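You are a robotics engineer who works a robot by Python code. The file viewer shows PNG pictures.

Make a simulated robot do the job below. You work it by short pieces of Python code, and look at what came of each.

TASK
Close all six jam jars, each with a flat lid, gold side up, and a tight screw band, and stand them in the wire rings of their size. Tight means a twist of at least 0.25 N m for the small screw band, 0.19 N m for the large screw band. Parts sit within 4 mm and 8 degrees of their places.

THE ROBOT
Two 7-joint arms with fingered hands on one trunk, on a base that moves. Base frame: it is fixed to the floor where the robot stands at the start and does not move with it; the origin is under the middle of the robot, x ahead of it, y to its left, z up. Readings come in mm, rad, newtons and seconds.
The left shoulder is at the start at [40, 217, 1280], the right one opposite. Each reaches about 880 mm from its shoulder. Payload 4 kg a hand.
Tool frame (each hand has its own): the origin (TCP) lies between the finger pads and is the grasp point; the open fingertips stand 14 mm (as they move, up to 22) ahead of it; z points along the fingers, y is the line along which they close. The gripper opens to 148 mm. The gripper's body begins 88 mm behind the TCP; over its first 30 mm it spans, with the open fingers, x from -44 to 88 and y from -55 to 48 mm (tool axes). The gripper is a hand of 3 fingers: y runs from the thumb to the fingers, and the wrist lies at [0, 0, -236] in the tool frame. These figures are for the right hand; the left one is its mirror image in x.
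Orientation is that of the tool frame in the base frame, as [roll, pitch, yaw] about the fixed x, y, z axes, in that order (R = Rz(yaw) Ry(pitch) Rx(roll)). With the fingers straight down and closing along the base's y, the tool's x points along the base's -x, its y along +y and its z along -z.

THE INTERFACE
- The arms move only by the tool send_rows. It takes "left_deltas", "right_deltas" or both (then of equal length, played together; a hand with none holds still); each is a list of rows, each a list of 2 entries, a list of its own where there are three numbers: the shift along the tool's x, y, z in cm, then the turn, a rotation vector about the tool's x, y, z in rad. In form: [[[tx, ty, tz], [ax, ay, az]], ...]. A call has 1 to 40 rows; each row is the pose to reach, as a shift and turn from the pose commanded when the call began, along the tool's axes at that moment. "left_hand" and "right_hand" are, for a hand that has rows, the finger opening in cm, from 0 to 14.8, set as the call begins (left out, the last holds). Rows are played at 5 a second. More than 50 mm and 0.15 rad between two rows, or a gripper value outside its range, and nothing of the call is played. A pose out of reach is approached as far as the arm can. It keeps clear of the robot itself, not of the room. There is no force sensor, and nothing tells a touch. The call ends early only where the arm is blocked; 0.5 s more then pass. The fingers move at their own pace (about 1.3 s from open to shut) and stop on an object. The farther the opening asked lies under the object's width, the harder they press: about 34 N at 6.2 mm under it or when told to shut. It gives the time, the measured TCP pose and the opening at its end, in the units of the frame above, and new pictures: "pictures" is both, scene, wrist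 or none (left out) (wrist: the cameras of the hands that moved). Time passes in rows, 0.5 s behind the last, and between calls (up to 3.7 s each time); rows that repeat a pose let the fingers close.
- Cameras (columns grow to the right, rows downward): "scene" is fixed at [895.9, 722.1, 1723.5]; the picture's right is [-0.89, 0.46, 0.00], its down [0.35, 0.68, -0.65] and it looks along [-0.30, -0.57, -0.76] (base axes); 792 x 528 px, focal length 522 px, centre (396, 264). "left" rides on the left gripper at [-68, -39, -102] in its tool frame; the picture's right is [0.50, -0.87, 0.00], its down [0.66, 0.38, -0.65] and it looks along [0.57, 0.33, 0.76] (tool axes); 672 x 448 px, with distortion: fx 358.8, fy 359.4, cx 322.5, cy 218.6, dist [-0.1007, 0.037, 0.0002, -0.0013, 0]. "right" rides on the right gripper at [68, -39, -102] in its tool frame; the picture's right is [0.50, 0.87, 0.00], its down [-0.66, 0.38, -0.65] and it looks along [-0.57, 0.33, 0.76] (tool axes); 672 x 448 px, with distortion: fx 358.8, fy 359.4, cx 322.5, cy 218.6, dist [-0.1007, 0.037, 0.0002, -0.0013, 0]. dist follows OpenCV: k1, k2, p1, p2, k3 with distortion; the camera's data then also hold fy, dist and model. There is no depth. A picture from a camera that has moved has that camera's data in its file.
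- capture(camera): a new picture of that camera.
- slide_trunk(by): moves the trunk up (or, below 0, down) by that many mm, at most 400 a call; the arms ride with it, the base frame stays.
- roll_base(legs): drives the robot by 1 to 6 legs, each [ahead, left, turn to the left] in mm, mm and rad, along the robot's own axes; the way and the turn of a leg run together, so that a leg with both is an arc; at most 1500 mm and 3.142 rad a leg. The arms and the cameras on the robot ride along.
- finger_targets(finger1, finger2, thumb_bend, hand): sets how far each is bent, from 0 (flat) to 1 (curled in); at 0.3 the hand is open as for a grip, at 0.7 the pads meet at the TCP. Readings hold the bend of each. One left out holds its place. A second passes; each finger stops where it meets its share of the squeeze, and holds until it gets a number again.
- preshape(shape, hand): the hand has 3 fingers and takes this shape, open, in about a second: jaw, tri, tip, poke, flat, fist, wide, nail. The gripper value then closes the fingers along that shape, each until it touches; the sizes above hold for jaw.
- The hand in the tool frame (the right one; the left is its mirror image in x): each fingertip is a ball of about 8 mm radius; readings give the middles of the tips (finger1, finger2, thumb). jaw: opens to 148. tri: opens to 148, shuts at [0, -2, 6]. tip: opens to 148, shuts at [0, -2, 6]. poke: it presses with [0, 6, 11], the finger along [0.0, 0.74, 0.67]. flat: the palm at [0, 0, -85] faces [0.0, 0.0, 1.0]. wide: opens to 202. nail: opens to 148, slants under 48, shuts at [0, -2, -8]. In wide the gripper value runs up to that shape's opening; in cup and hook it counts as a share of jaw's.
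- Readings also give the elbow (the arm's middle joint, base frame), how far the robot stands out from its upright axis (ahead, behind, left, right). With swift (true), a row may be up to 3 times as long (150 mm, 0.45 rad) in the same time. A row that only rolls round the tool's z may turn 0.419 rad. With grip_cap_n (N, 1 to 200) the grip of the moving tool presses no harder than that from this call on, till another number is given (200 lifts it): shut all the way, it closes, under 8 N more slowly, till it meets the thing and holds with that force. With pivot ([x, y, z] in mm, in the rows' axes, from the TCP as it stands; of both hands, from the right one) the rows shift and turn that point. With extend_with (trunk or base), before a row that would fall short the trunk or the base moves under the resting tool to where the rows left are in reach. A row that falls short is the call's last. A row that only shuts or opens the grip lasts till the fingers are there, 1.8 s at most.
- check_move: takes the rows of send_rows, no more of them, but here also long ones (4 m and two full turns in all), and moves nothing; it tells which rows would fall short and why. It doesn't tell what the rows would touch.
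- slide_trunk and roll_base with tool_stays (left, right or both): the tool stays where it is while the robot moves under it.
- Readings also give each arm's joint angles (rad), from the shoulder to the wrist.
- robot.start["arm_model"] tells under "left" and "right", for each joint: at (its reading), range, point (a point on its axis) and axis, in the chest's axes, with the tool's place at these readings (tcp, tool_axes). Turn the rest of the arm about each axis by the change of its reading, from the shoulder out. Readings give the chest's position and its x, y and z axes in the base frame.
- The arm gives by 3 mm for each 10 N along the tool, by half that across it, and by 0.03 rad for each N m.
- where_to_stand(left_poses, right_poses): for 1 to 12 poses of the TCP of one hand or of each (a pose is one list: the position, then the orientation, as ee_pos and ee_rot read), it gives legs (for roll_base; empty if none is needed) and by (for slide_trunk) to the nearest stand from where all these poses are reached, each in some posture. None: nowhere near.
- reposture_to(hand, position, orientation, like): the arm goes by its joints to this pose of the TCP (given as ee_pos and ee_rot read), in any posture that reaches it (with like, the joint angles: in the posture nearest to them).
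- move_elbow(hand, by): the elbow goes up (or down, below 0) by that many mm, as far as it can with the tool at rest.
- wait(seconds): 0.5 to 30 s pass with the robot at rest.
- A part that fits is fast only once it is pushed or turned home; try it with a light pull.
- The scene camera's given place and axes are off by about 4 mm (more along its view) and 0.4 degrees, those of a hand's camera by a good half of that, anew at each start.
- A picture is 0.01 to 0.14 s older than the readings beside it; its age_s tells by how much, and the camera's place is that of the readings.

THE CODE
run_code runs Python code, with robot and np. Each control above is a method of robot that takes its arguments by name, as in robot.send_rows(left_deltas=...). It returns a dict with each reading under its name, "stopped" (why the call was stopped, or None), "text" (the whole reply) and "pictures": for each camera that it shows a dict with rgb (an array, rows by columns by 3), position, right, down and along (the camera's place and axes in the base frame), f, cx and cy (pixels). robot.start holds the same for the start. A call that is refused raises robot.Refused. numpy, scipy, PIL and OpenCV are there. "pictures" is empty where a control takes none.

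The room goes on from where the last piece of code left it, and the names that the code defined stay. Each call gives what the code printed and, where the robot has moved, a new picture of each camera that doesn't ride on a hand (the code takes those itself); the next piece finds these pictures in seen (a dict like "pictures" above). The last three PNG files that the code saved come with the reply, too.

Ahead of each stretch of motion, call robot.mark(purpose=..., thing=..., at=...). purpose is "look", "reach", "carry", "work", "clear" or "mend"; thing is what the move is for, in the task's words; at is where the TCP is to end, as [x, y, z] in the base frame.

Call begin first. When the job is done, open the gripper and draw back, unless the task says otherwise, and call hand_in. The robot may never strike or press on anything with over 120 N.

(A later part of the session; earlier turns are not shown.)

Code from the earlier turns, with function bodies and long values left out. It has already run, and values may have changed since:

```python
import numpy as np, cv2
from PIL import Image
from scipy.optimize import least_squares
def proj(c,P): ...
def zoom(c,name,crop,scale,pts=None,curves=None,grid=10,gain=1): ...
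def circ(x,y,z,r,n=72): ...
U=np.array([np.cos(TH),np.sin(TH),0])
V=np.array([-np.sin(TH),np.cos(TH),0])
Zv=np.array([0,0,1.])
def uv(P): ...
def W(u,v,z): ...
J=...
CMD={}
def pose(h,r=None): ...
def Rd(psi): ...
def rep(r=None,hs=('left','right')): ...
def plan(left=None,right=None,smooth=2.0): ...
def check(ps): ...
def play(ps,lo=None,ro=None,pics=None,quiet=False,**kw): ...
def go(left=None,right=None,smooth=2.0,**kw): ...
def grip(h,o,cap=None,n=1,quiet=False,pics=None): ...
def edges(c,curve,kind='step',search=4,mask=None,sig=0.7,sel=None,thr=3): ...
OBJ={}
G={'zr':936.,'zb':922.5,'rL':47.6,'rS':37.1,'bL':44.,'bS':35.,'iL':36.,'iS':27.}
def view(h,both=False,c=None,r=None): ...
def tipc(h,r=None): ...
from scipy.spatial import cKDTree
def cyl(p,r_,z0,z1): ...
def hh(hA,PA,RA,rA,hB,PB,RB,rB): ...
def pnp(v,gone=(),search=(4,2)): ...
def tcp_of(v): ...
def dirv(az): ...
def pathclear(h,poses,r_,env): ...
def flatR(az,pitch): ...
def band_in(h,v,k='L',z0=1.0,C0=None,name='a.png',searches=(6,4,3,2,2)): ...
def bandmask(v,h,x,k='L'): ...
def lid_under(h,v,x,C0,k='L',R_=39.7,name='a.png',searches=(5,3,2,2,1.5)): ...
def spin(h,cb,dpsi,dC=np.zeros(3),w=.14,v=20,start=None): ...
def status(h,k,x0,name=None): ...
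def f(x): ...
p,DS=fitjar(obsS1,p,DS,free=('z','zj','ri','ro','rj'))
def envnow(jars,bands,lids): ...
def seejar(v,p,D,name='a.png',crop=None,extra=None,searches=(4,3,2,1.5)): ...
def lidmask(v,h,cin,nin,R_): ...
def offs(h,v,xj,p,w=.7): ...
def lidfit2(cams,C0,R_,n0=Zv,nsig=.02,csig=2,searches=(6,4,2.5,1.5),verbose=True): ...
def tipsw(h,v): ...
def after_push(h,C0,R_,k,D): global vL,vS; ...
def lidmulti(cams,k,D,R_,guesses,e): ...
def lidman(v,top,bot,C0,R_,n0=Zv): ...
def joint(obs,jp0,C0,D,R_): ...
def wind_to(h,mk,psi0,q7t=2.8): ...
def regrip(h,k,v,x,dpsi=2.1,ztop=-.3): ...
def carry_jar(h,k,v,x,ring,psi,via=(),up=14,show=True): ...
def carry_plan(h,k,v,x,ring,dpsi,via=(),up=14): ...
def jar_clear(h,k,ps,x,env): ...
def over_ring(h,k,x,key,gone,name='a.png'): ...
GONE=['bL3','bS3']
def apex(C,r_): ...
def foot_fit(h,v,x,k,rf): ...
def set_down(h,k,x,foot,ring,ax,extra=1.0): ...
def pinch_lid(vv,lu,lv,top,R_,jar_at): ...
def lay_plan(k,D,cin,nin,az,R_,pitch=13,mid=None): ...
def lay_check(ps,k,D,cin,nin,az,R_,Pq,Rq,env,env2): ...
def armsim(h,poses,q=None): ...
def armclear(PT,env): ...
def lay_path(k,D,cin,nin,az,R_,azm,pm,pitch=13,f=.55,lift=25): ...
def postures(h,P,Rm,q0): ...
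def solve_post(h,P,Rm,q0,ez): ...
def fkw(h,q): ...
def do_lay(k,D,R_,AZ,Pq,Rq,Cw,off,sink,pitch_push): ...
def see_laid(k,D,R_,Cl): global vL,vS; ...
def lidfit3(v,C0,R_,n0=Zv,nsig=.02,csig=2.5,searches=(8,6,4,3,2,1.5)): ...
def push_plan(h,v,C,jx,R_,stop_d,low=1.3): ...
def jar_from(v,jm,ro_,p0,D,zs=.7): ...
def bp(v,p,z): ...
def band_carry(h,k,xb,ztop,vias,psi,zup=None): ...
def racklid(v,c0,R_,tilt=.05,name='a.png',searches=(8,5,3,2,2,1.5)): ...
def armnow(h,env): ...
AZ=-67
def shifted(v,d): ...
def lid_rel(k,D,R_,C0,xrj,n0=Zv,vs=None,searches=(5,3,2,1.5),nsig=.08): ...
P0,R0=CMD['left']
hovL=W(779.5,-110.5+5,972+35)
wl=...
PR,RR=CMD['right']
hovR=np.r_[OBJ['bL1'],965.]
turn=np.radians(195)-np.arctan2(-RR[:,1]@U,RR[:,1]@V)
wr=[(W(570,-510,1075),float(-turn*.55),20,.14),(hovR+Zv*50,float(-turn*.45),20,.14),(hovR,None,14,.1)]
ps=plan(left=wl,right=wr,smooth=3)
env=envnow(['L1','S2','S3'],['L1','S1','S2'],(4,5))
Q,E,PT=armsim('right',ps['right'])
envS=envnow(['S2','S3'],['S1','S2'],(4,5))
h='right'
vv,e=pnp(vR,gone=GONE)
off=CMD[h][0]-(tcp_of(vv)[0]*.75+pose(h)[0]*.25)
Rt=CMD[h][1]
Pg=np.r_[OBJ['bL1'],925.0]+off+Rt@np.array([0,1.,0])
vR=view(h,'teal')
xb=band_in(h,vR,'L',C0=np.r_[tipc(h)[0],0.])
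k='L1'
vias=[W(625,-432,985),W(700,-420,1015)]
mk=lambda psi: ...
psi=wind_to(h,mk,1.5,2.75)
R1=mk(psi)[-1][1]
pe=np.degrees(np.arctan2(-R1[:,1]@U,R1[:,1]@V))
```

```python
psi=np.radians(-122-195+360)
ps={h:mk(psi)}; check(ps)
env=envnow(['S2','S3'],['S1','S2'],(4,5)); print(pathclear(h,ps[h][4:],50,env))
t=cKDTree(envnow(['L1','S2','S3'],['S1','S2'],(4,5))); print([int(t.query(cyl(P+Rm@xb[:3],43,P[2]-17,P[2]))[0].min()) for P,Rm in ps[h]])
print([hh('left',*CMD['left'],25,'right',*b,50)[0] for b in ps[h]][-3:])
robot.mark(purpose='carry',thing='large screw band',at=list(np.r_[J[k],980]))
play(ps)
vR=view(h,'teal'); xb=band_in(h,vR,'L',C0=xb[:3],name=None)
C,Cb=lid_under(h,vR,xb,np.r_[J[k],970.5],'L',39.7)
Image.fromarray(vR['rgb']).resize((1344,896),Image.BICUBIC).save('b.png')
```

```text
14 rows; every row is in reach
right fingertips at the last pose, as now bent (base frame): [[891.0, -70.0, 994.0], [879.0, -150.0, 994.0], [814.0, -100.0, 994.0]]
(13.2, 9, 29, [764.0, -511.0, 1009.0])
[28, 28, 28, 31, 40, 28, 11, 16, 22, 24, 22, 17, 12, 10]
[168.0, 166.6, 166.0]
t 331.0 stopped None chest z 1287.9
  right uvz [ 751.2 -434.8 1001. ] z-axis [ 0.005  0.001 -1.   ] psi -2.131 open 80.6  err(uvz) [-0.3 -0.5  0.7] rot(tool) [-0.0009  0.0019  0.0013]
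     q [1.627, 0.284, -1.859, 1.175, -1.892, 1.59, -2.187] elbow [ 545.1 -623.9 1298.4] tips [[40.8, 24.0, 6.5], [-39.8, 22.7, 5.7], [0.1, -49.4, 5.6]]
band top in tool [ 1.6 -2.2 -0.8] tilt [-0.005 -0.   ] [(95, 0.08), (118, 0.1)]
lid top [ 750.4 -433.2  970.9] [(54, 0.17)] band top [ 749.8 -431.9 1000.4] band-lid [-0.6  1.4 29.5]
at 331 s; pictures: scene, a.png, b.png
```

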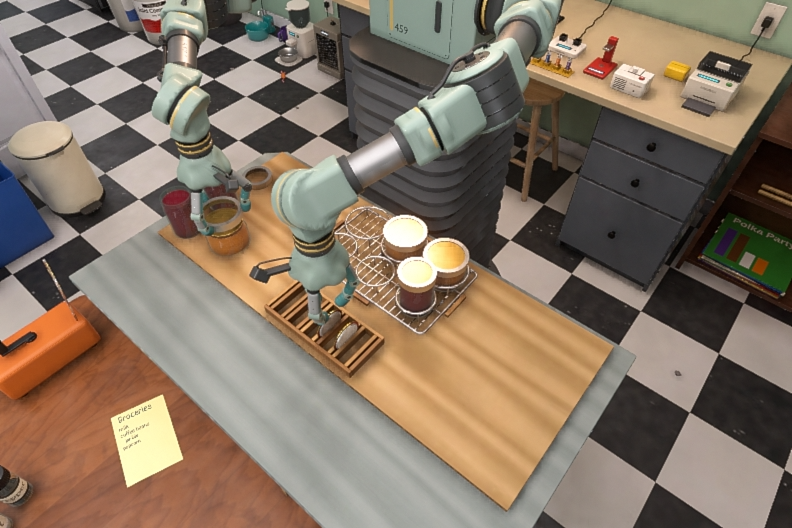

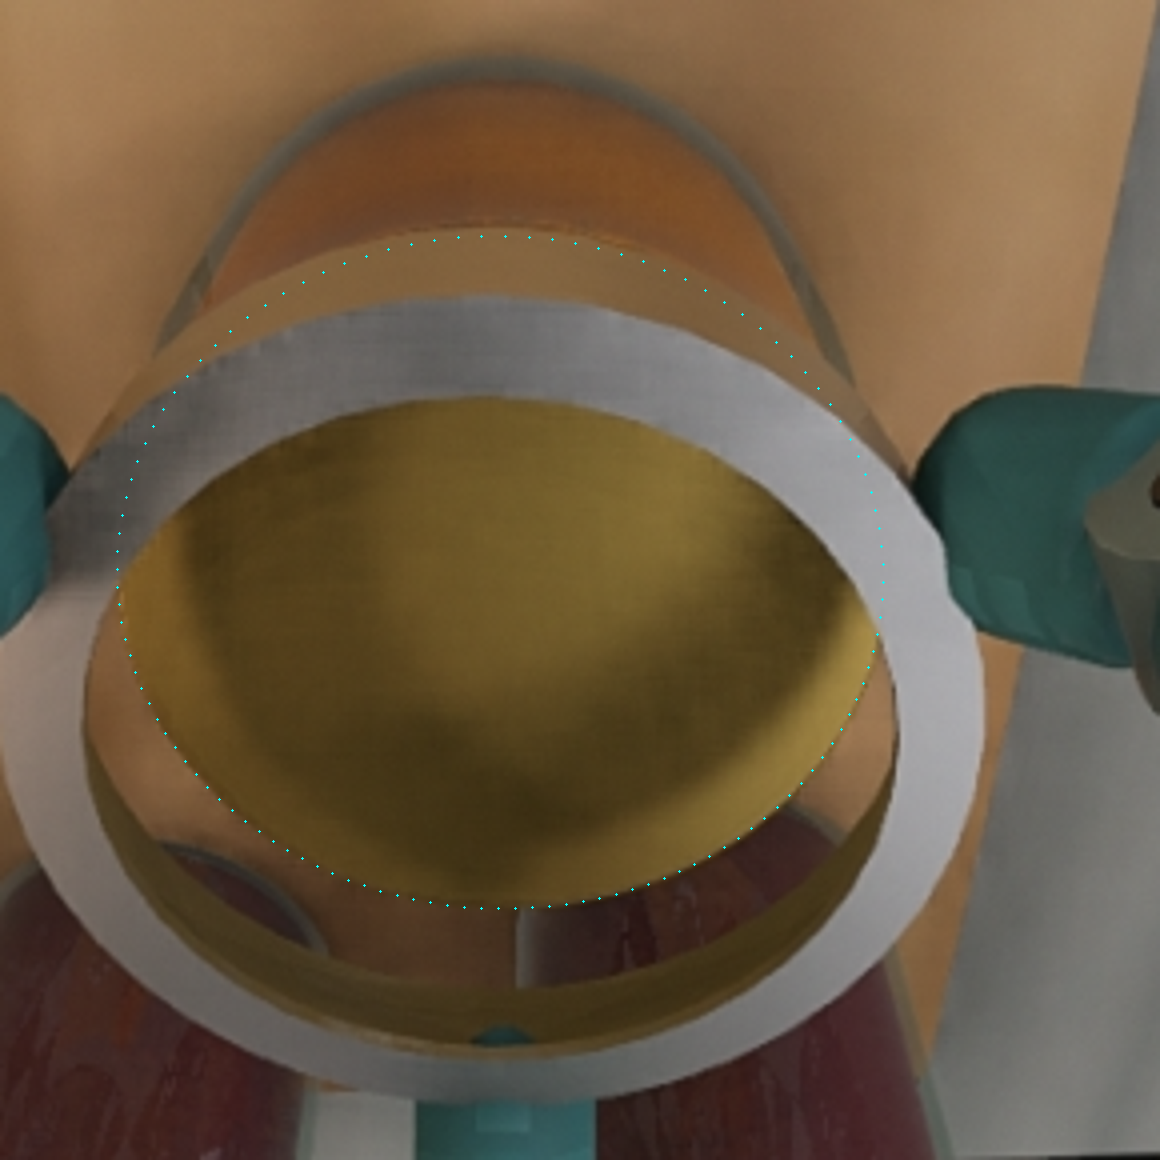

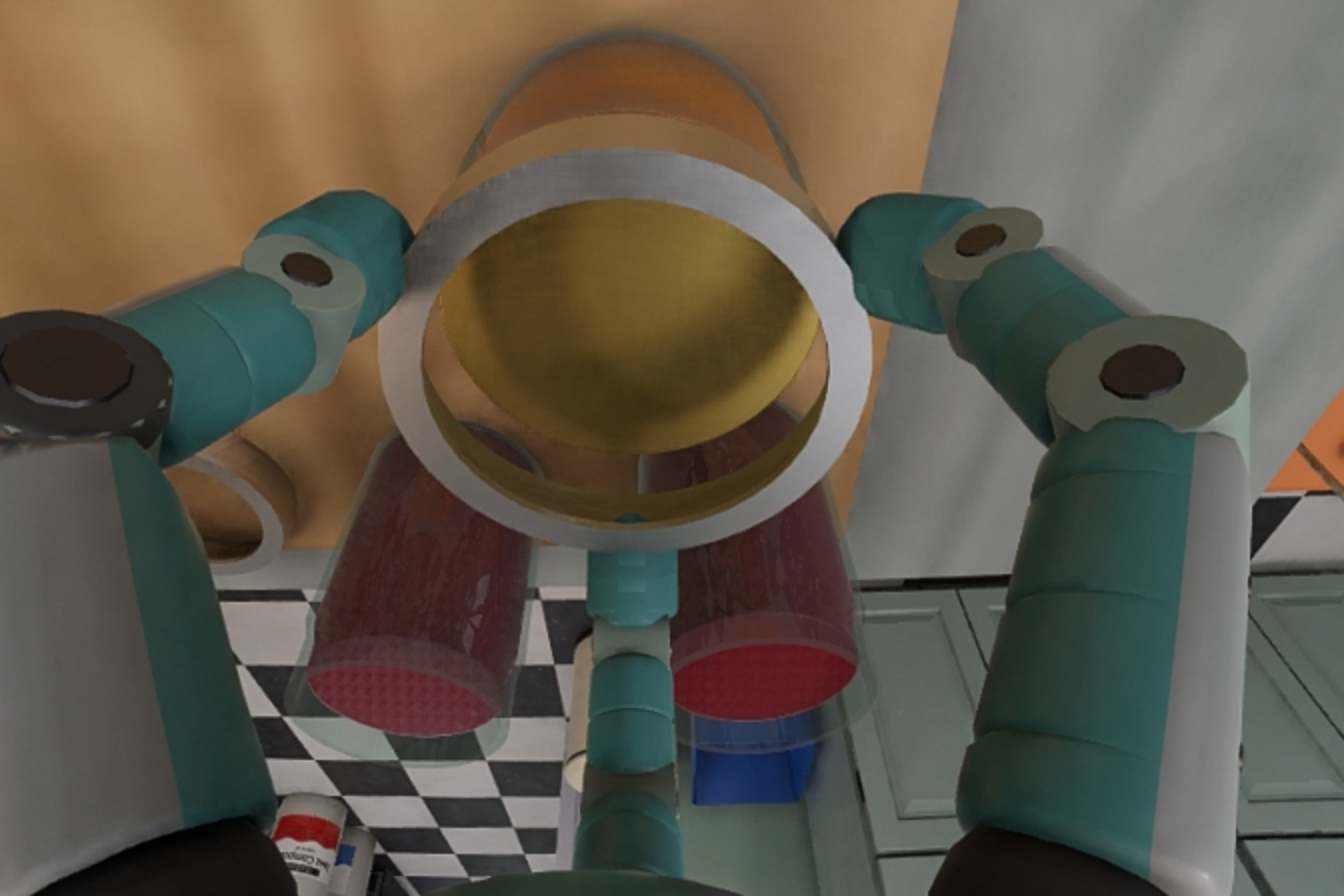

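```python
vR['xmask']=bandmask(vR,h,xb,'L')
x2=seejar(vR,J['S2'],DS,name='b.png',extra=vR['xmask']); x3=seejar(vR,J['S3'],DS,name='c.png',extra=vR['xmask'])
def footfit(v,p,r_,z=909.5,extra=None,name='a.png'):
    m=np.maximum(v['mask'],extra) if extra is not None else v['mask']; x=np.array(p,float)
    to=v['position'][:2]-x; to/=np.linalg.norm(to); sel=((circ(*x,z,r_,180)[:,:2]-x)@to)/r_>.55
    for s in (4,2,2):
        i,q,nn=edges(v,circ(*x,z,r_,180),'step',s,m,sel=sel,thr=5)
        x=least_squares(lambda x:((proj(v,circ(*x,z,r_,180)[i])-q)*nn).sum(1),x,loss='soft_l1',f_scale=.3).x
    print('foot',uv(np.r_[x,z]),len(i))
    if name: zoom(v,name,(200,0,440,140),5,grid=0,curves=[circ(*x,z,r_,90)],gain=1.3)
    return x
xf=footfit(vR,J[k],41.5,extra=vR['xmask'])
```

```text
jar [ 684.1 -542.6 1004. ] shift [ 1.1  0.4 -0.8] [40, 38]
jar [ 782.4 -535.9 1004.4] shift [-1.6  1.1 -0.4] [6, 35]
foot [ 750.  -431.6  909.5] 55
at 331 s; pictures: b.png, c.png, a.png
```

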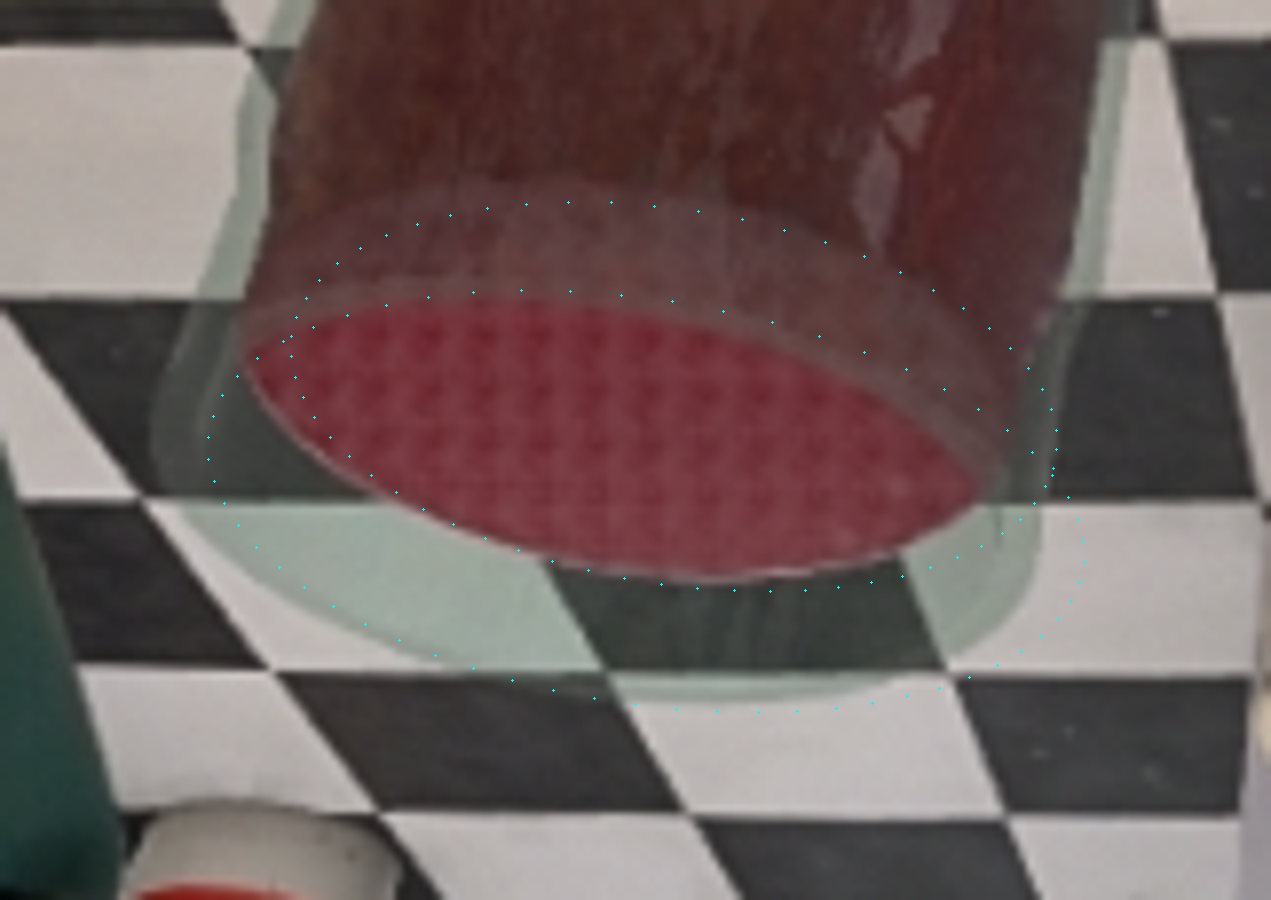

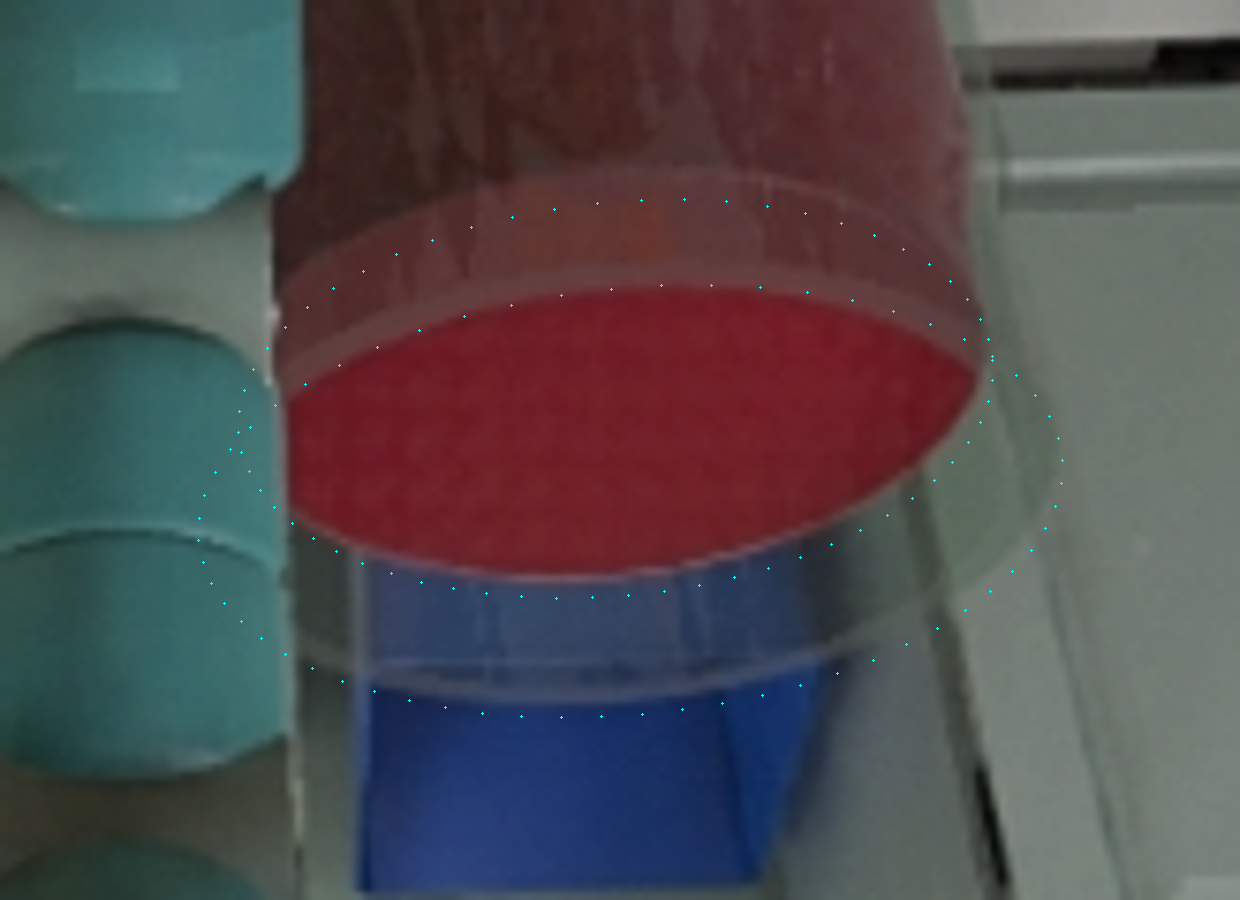

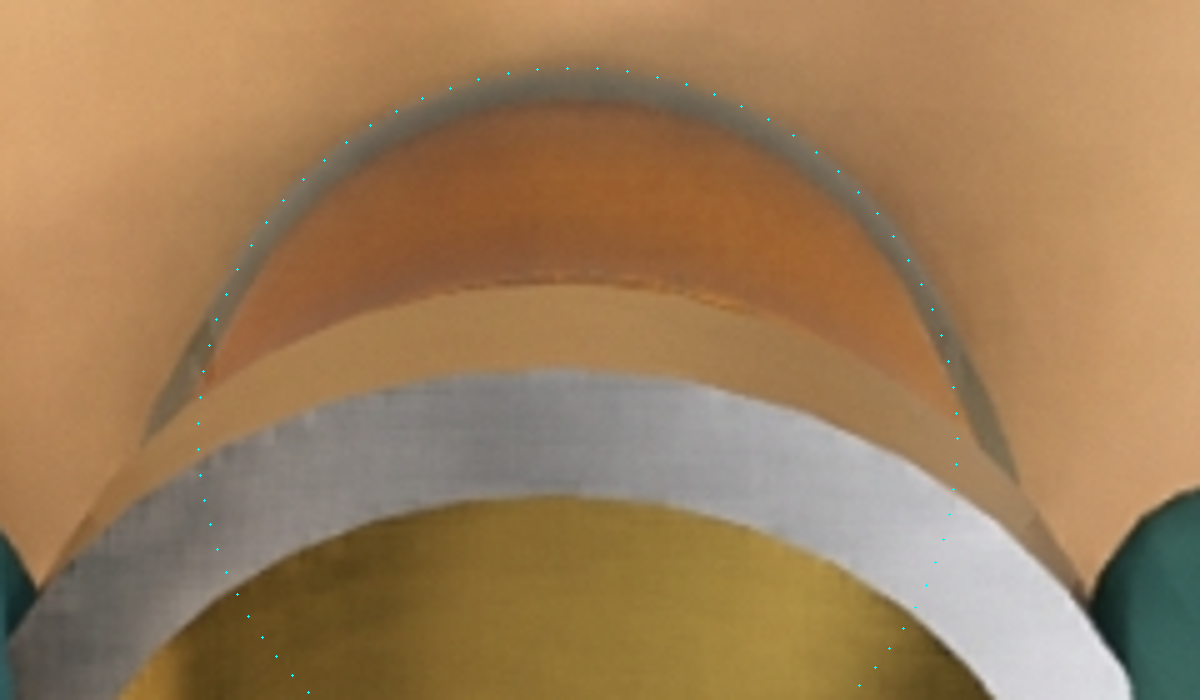

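```python
J['S2']=W(681,-541.5,0)[:2]; J['S3']=W(782,-534.5,0)[:2]
P0,R0=CMD[h]
go(right=[(P0+W(.4,-.6,-10.3),None,6,.1)],smooth=1.5,quiet=True)
vR=view(h,'teal'); xb=band_in(h,vR,'L',C0=xb[:3],name=None)
C,Cb=lid_under(h,vR,xb,C,'L',39.7); xf=footfit(vR,xf,41.5,extra=bandmask(vR,h,xb,'L'),name=None)
```

```text
band top in tool [ 1.6 -2.2 -0.8] tilt [-0.005 -0.001] [(97, 0.08), (118, 0.08)]
lid top [ 750.9 -433.   972.1] [(58, 0.07)] band top [ 750.8 -432.8  990.3] band-lid [-0.1  0.2 18.1]
foot [ 750.3 -431.9  909.5] 53
at 332 s; pictures: scene, a.png
```

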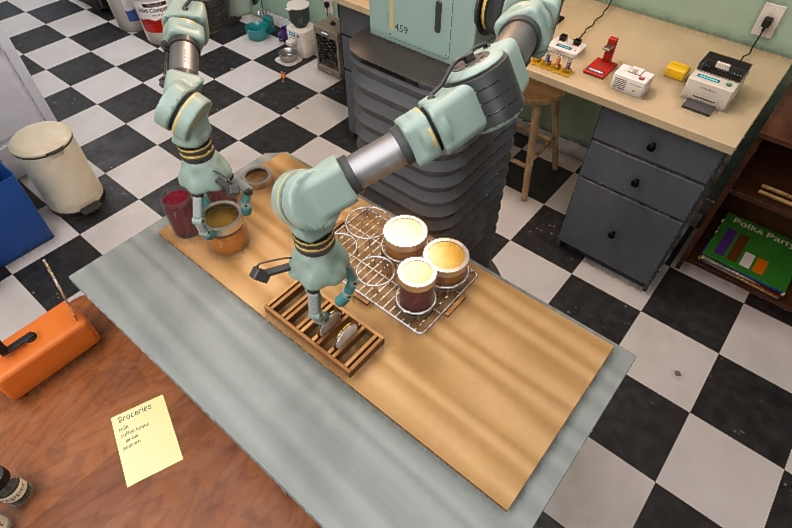

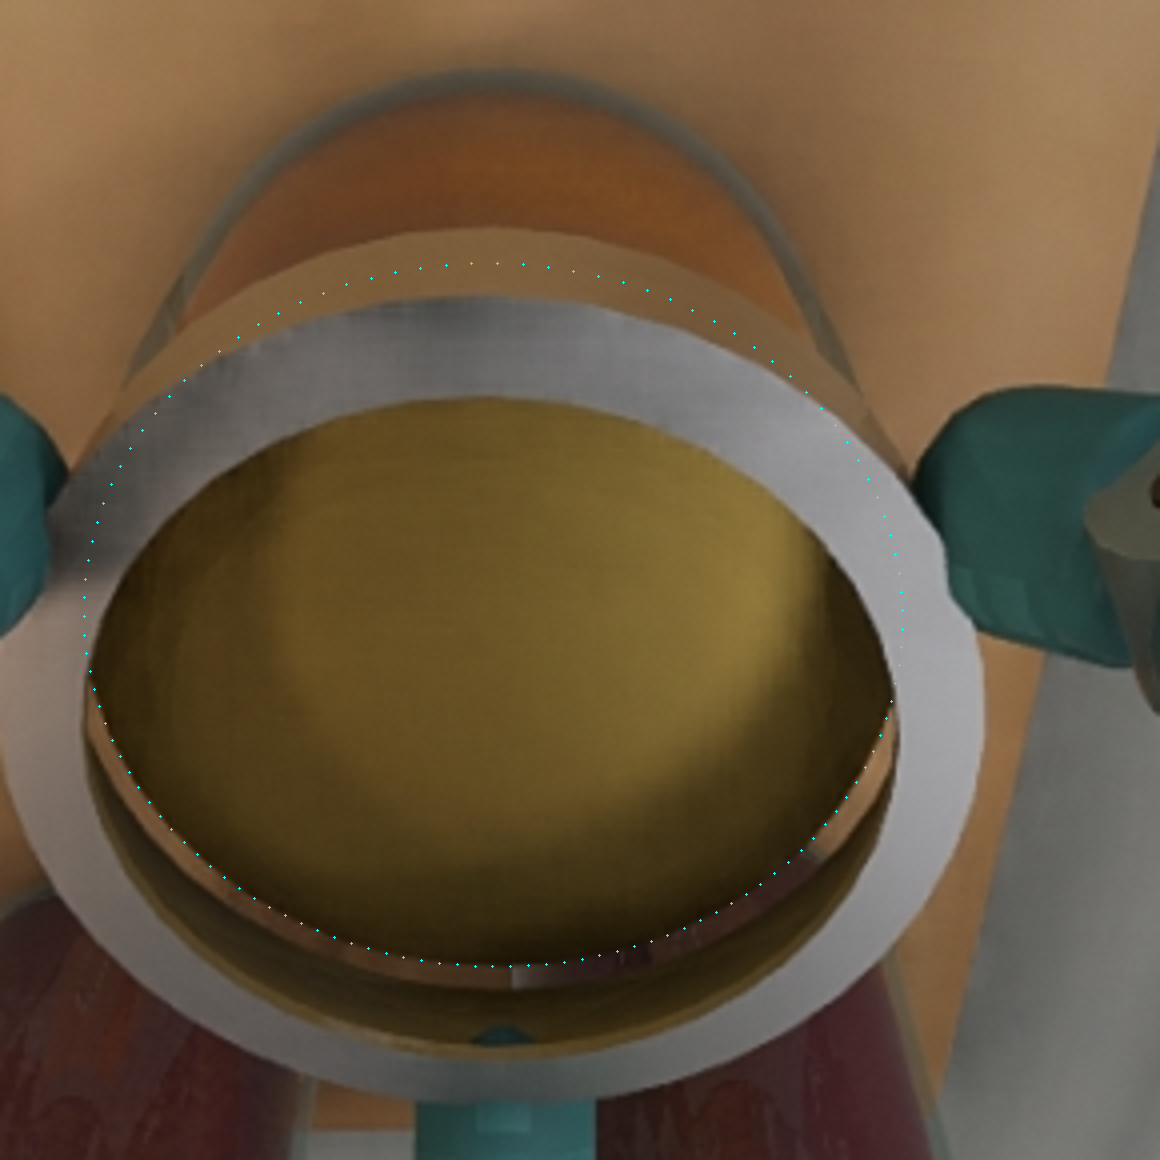

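```python
P0,R0=CMD[h]
go(right=[(P0+W(-.1,0,-14.3),None,4,.1)],smooth=1.0,quiet=True)
vR,xb=status(h,'L',xb,name='a.png'); xf=footfit(vR,xf,41.5,extra=bandmask(vR,h,xb,'L'),name=None)
```

```text
band top in tool [ 1.8 -2.1 -1.2] tilt [ 0.004 -0.006] [(95, 0.08), (119, 0.09)]
band top cam [ 751.5 -433.1  979.6] read [ 752.1 -432.6  979.4] cmd [ 751.  -432.2  976.9] lag z,yaw (2.5, -0.0013) cam yaw lag 0.0010 q7 -2.18 (array([ 1.3, -1.6]), 47.8, 5.8)
foot [ 751.  -432.9  909.5] 50
at 334 s; pictures: scene, a.png
```

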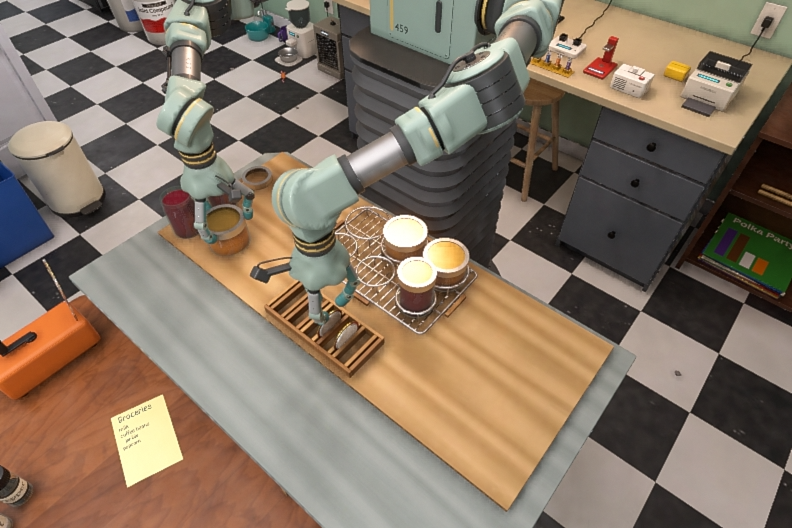

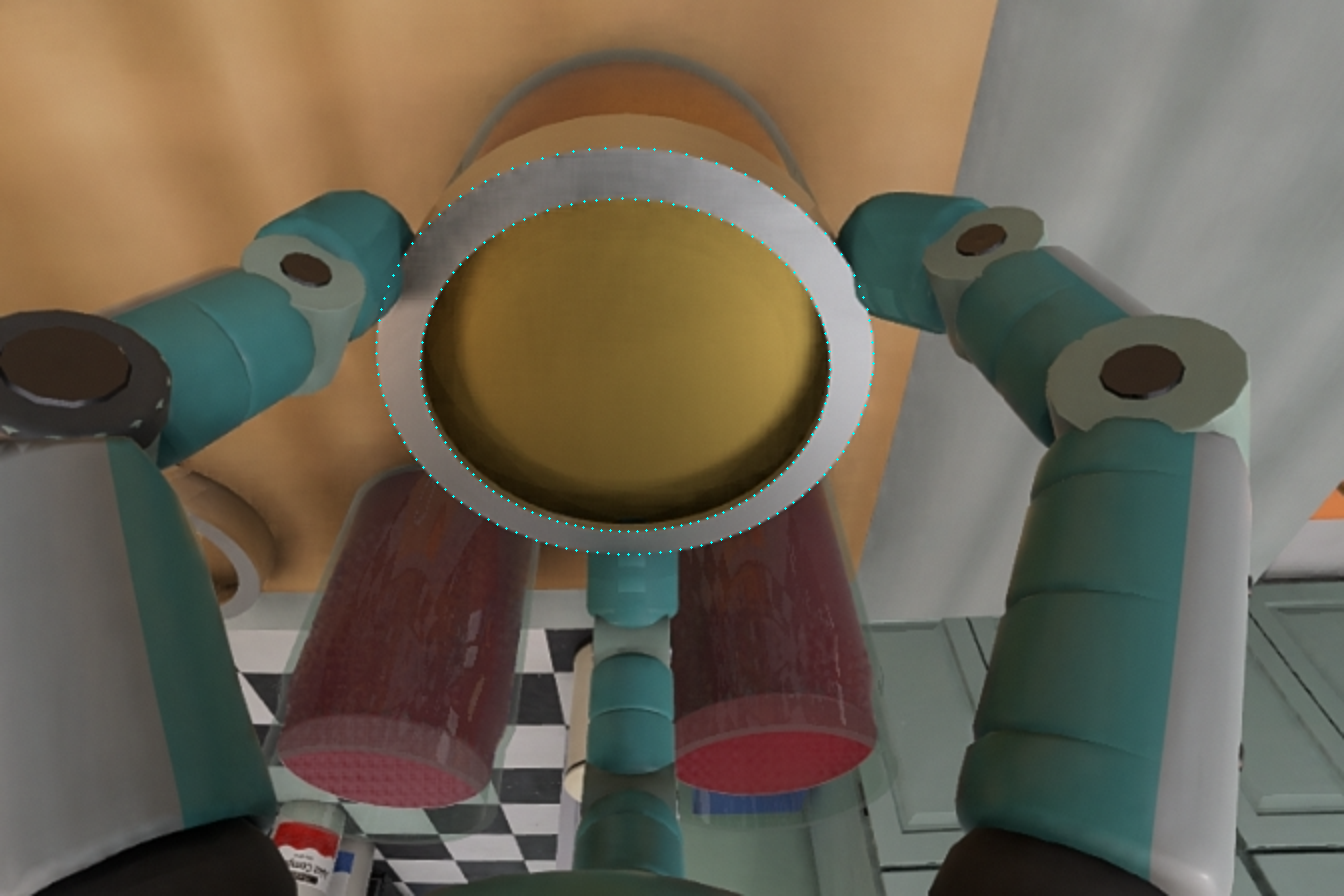

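```python
robot.mark(purpose='work',thing='large screw band',at=list(np.r_[J[k]+dirv(105)[:2]*18,973]))
cb=xb[:3].copy()
p1=spin(h,cb,-1.2,-Zv*1.0,w=.146); p2=spin(h,cb,-.2,dirv(105)*18-Zv*.1,w=.146,v=4.5,start=p1[-1])
env=envnow(['S2','S3'],['S1','S2'],(4,5)); print(pathclear(h,p1+p2,48,env))
play({h:p1+p2},grip_cap_n=25,quiet=True)
vR,xb=status(h,'L',xb,name='a.png'); xf=footfit(vR,J[k]+dirv(105)[:2]*17,41.5,extra=bandmask(vR,h,xb,'L'),name=None)
```

```text
(9.4, 0, 25, [760.0, -510.0, 1009.0])
band top in tool [ 2.1 -0.4 -1.7] tilt [ 0.003 -0.008] [(100, 0.14), (120, 0.1)]
band top cam [ 746.2 -419.7  977.7] read [ 746.6 -420.7  978.5] cmd [ 746.  -416.5  976.3] lag z,yaw (2.2, 0.0027) cam yaw lag 0.0053 q7 -0.775 (array([1.4, 0.2]), 47.6, 6.0)
foot [ 745.6 -418.1  909.5] 44
at 337 s; pictures: scene, a.png
```

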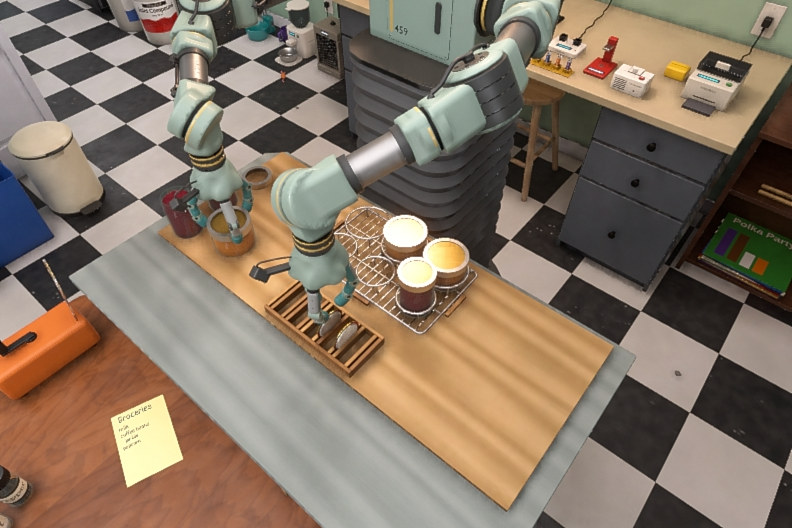

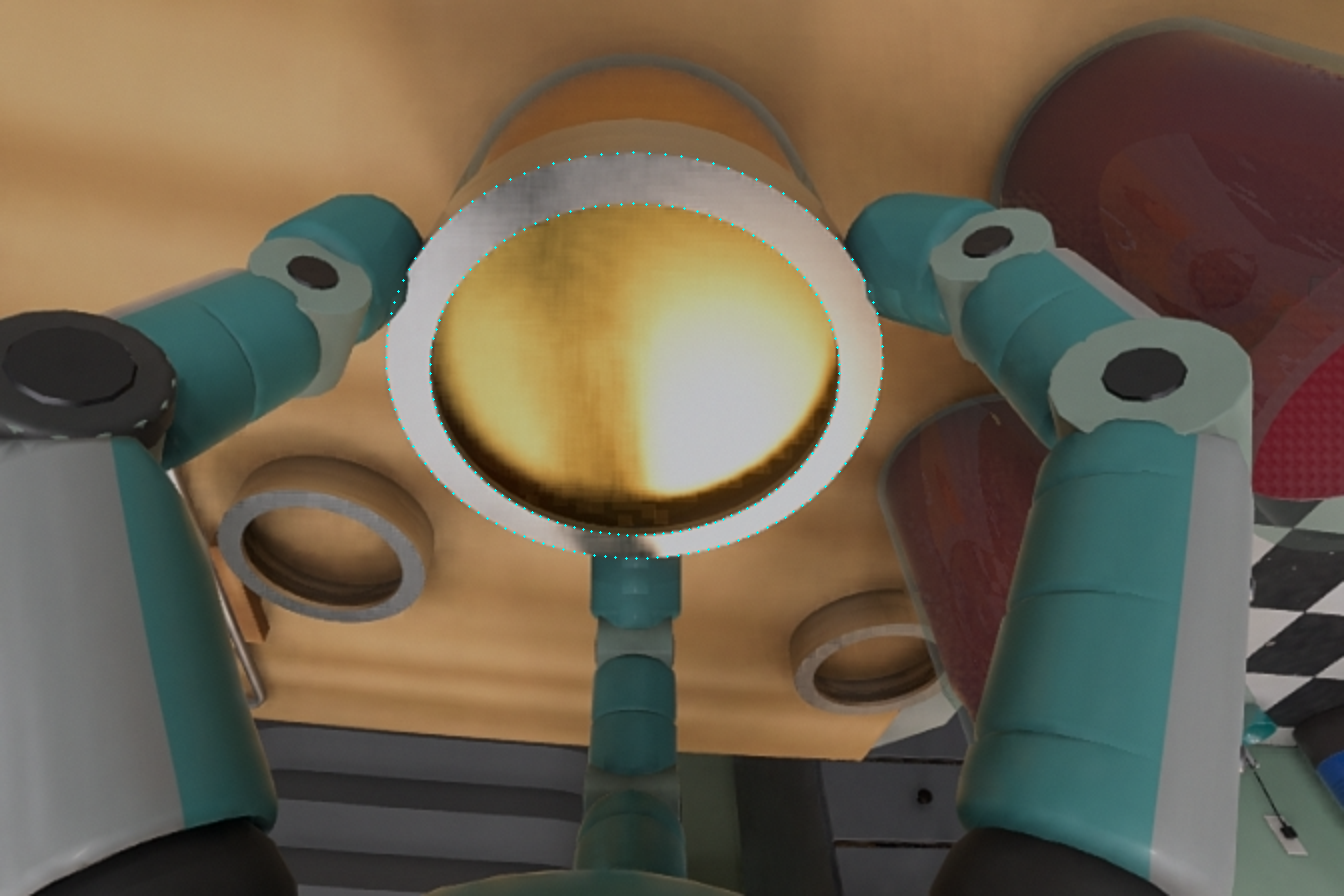

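```python
ps={h:spin(h,cb,-3.6,-Zv*2.9+W(.3,-1.,0),w=.146)}; check(ps); print(pathclear(h,ps[h],48,env))
play(ps,quiet=True)
vR,xb=status(h,'L',xb,name='a.png'); xf=footfit(vR,xf,41.5,extra=bandmask(vR,h,xb,'L'),name=None); rep(hs=[h])
```

```text
26 rows; every row is in reach
right fingertips at the last pose, as now bent (base frame): [[826.0, -50.0, 966.0], [899.0, -87.0, 966.0], [832.0, -134.0, 965.0]]
(17.4, 17, 41, [771.0, -503.0, 1009.0])
band top in tool [ 2.2 -1.8 -2.1] tilt [ 0.    -0.004] [(97, 0.11), (116, 0.12)]
band top cam [ 746.9 -415.6  975.2] read [ 746.1 -415.6  975.1] cmd [ 746.6 -415.4  973.7] lag z,yaw (1.3, 0.0005) cam yaw lag 0.0015 q7 2.595 (array([ 1.2, -1.3]), 47.9, 6.2)
foot [ 746.6 -416.3  909.5] 50
t 343.1 stopped None chest z 1283.2
  right uvz [ 748.9 -416.   973. ] z-axis [-0.005  0.003 -1.   ] psi -0.846 open 80.3  err(uvz) [-0.5 -0.2  1.3] rot(tool) [ 0.0043  0.0039 -0.0005]
     q [1.316, 0.239, -1.306, 1.129, -2.548, 2.011, 2.595] elbow [ 538.7 -607.6 1199.6] tips [[42.0, 23.8, 6.0], [-40.0, 23.2, 5.9], [-0.8, -49.2, 6.6]]
at 343 s; pictures: scene, a.png
```

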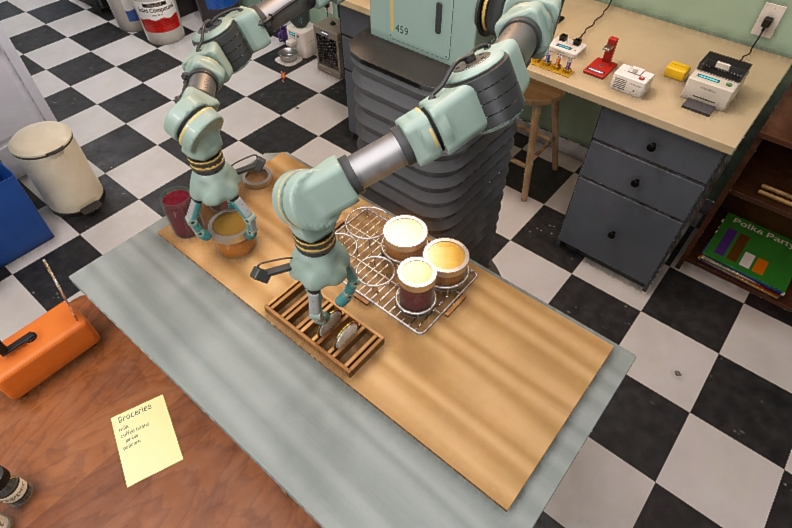

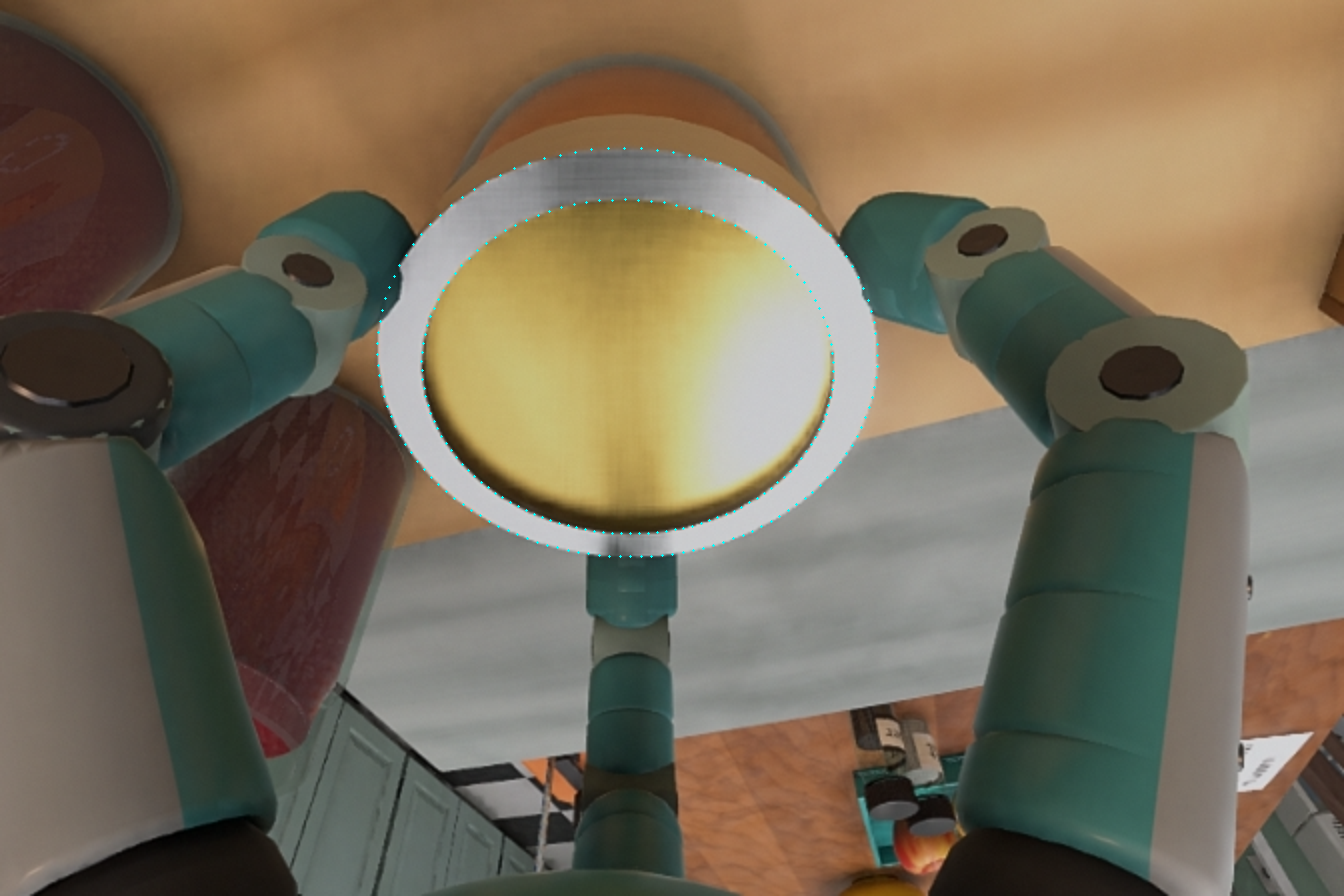

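```python
J[k]=W(746.6,-416,0)[:2]
print(min(pathclear(h,[(np.r_[J[k],973],Rd(p))],60,env)[0] for p in np.arange(0,6.3,.1)))
vR,xb=regrip(h,'L',vR,xb,dpsi=3.5)
cb=xb[:3].copy()
p0=spin(h,cb,-1.2,-Zv*3,w=.146); p1=spin(h,cb,-.35,-Zv*7.3,w=.09,start=p0[-1]); p2=spin(h,cb,-1.1,-Zv*.8,w=.11,start=p1[-1])
play({h:p0+p1+p2},quiet=True)
vR,xb=status(h,'L',xb,name='a.png')
```

```text
13.0
band top in tool [ 2.8 -3.8 -1.9] tilt [ 0.005 -0.   ] [(97, 0.13), (120, 0.14)]
band top cam [ 747.5 -415.2  974.4] read [ 747.6 -416.2  975.3] cmd [ 748.  -414.   975.8] lag z,yaw (-0.4, 0.0017) cam yaw lag 0.0011 q7 -0.667 (array([ 2. , -3.2]), 46.6, 5.2)
band top in tool [ 3.1 -3.7 -3.1] tilt [0.006 0.006] [(96, 0.14), (118, 0.15)]
band top cam [ 749.2 -414.3  973.7] read [ 748.9 -413.1  973.7] cmd [ 747.7 -413.8  965.8] lag z,yaw (8.0, 0.0187) cam yaw lag 0.0186 q7 1.812 (array([ 1.7, -2.5]), 47.2, 5.0)
at 357 s; pictures: scene, a.png
```

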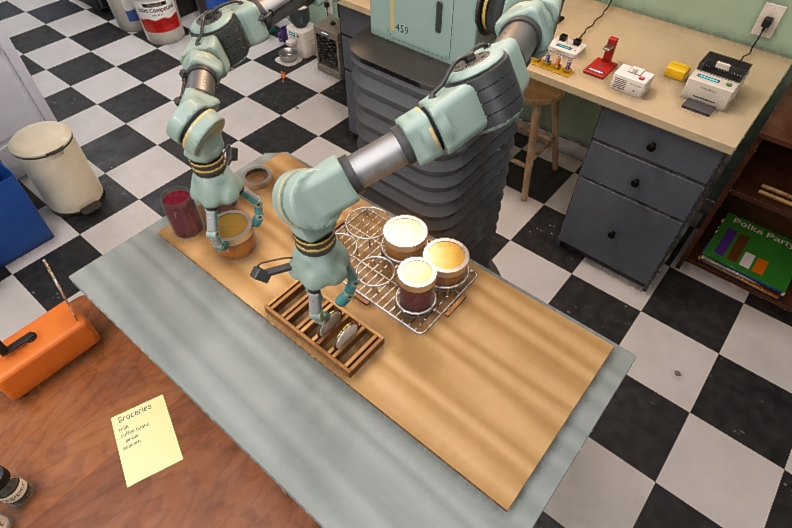

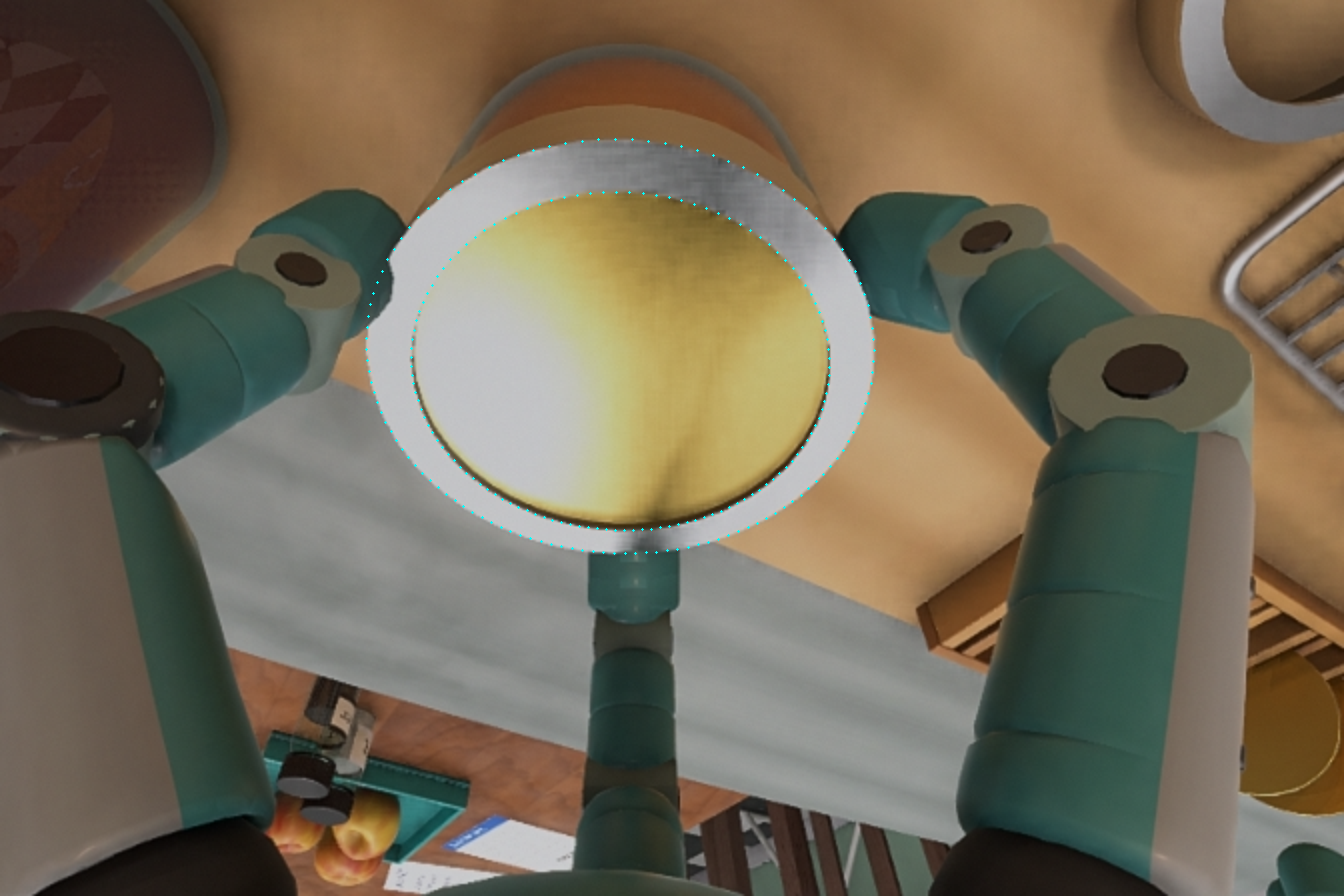

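```python
R0=CMD[h][1]; psi0=np.arctan2(-R0[:,1]@U,R0[:,1]@V); print(psi0)
env=envnow(['S2','S3'],['S1','S2'],(4,5))
Pl=np.r_[OBJ['rL1'],975]
for pd in (0,15,30): print(pd,[pathclear(h,[(Pl,Rd(np.radians(pd)))],r_,env) for r_ in (50,60)])
ps=carry_plan(h,'L',vR,xb,OBJ['rL1'],np.radians(15)-psi0,via=[W(695,-365,0)],up=11); check(ps)
print(jar_clear(h,'L',ps,xb,env)); print(pathclear(h,ps[h],50,env))
print([hh('left',*CMD['left'],25,'right',*b,50)[0] for b in ps[h]])
Q,E,PT=armsim(h,ps[h]); print(Q[-1].round(2),armclear(PT,env),uv(PT[-1][0]))
```

```text
0.0038832009935135035
0 [(23.5, 0, 17, [502.0, -206.0, 938.0]), (25.6, 0, 35, [604.0, -207.0, 938.0])]
15 [(21.2, 0, 32, [564.0, -166.0, 978.0]), (20.2, 0, 32, [568.0, -164.0, 978.0])]
30 [(7.7, 0, 32, [564.0, -166.0, 978.0]), (4.3, 0, 32, [568.0, -164.0, 978.0])]
21 rows; every row is in reach
right fingertips at the last pose, as now bent (base frame): [[542.0, -4.0, 1006.0], [606.0, 44.0, 1006.0], [620.0, -36.0, 1005.0]]
[51. 51. 51. 51. 51. 55. 60. 45. 35. 35. 35. 30. 22. 21. 20. 20. 18. 16.
 14. 13. 13.]
(21.1, 0, 41, [768.0, -505.0, 1009.0])
[189.6, 189.1, 188.4, 187.5, 186.7, 183.4, 176.0, 164.5, 151.1, 139.2, 129.3, 122.6, 119.8, 121.2, 126.6, 131.0, 134.3, 137.7, 141.0, 143.3, 144.1]
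[ 1.38 -0.04 -1.47  1.65 -2.46  2.09  2.27] 150.3 [ 543.2 -504.  1217.9]
at 357 s; pictures: scene
```

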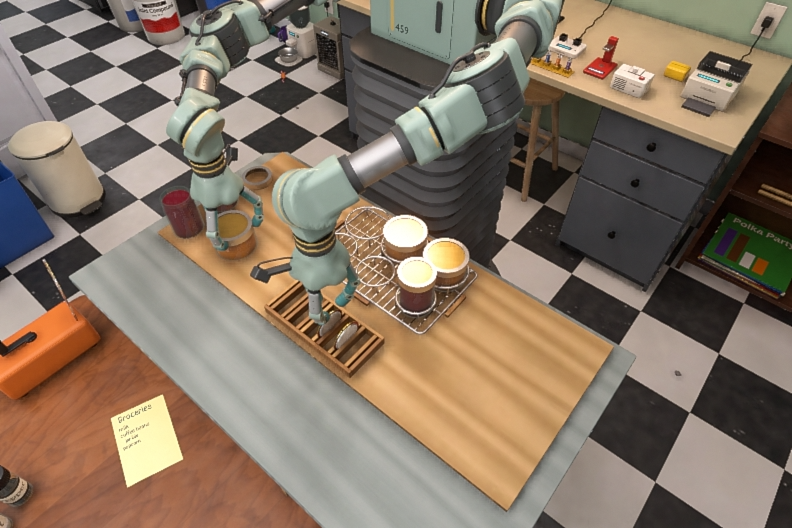

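```python
ps=carry_plan(h,'L',vR,xb,OBJ['rL1'],np.radians(6)-psi0,via=[W(690,-368,0)],up=11)
robot.mark(purpose='carry',thing='closed large jar',at=list(np.r_[OBJ['rL1'],975]))
play(ps)
vR,xb,foot=over_ring(h,'L',xb,'rL1',GONE)
```

```text
t 361.8 stopped None chest z 1284.1
  right uvz [ 544.3 -227.3 1011.3] z-axis [-0.007  0.002 -1.   ] psi 0.104 open 79.4  err(uvz) [-0.4 -1.5  0.6] rot(tool) [0.0003 0.0052 0.0011]
     q [1.361, -0.035, -1.443, 1.684, -2.503, 2.135, 2.421] elbow [ 543.3 -504.7 1211.4] tips [[40.3, 24.2, 6.3], [-38.6, 22.0, 4.9], [0.4, -49.7, 5.6]]
band top in tool [ 2.2 -3.6 -1.7] tilt [ 0.008 -0.001] [(92, 0.15), (120, 0.11)]
band top cam [ 541.3 -230.7 1012.4] read [ 542.4 -231.1 1013. ] cmd [ 542.9 -229.6 1012.4] lag z,yaw (0.6, -0.0011) cam yaw lag 0.0015 q7 2.421 (array([ 1.6, -2.6]), 47.1, 5.6)
pnp [-0.8  0.5  1.2 -1.4  1.8  1. ] foot [ 542.2 -230.7  947.6] foot-ring [ 0.2 -0.9] axis [-0.5 -0.5]
at 362 s; pictures: scene, a.png
```

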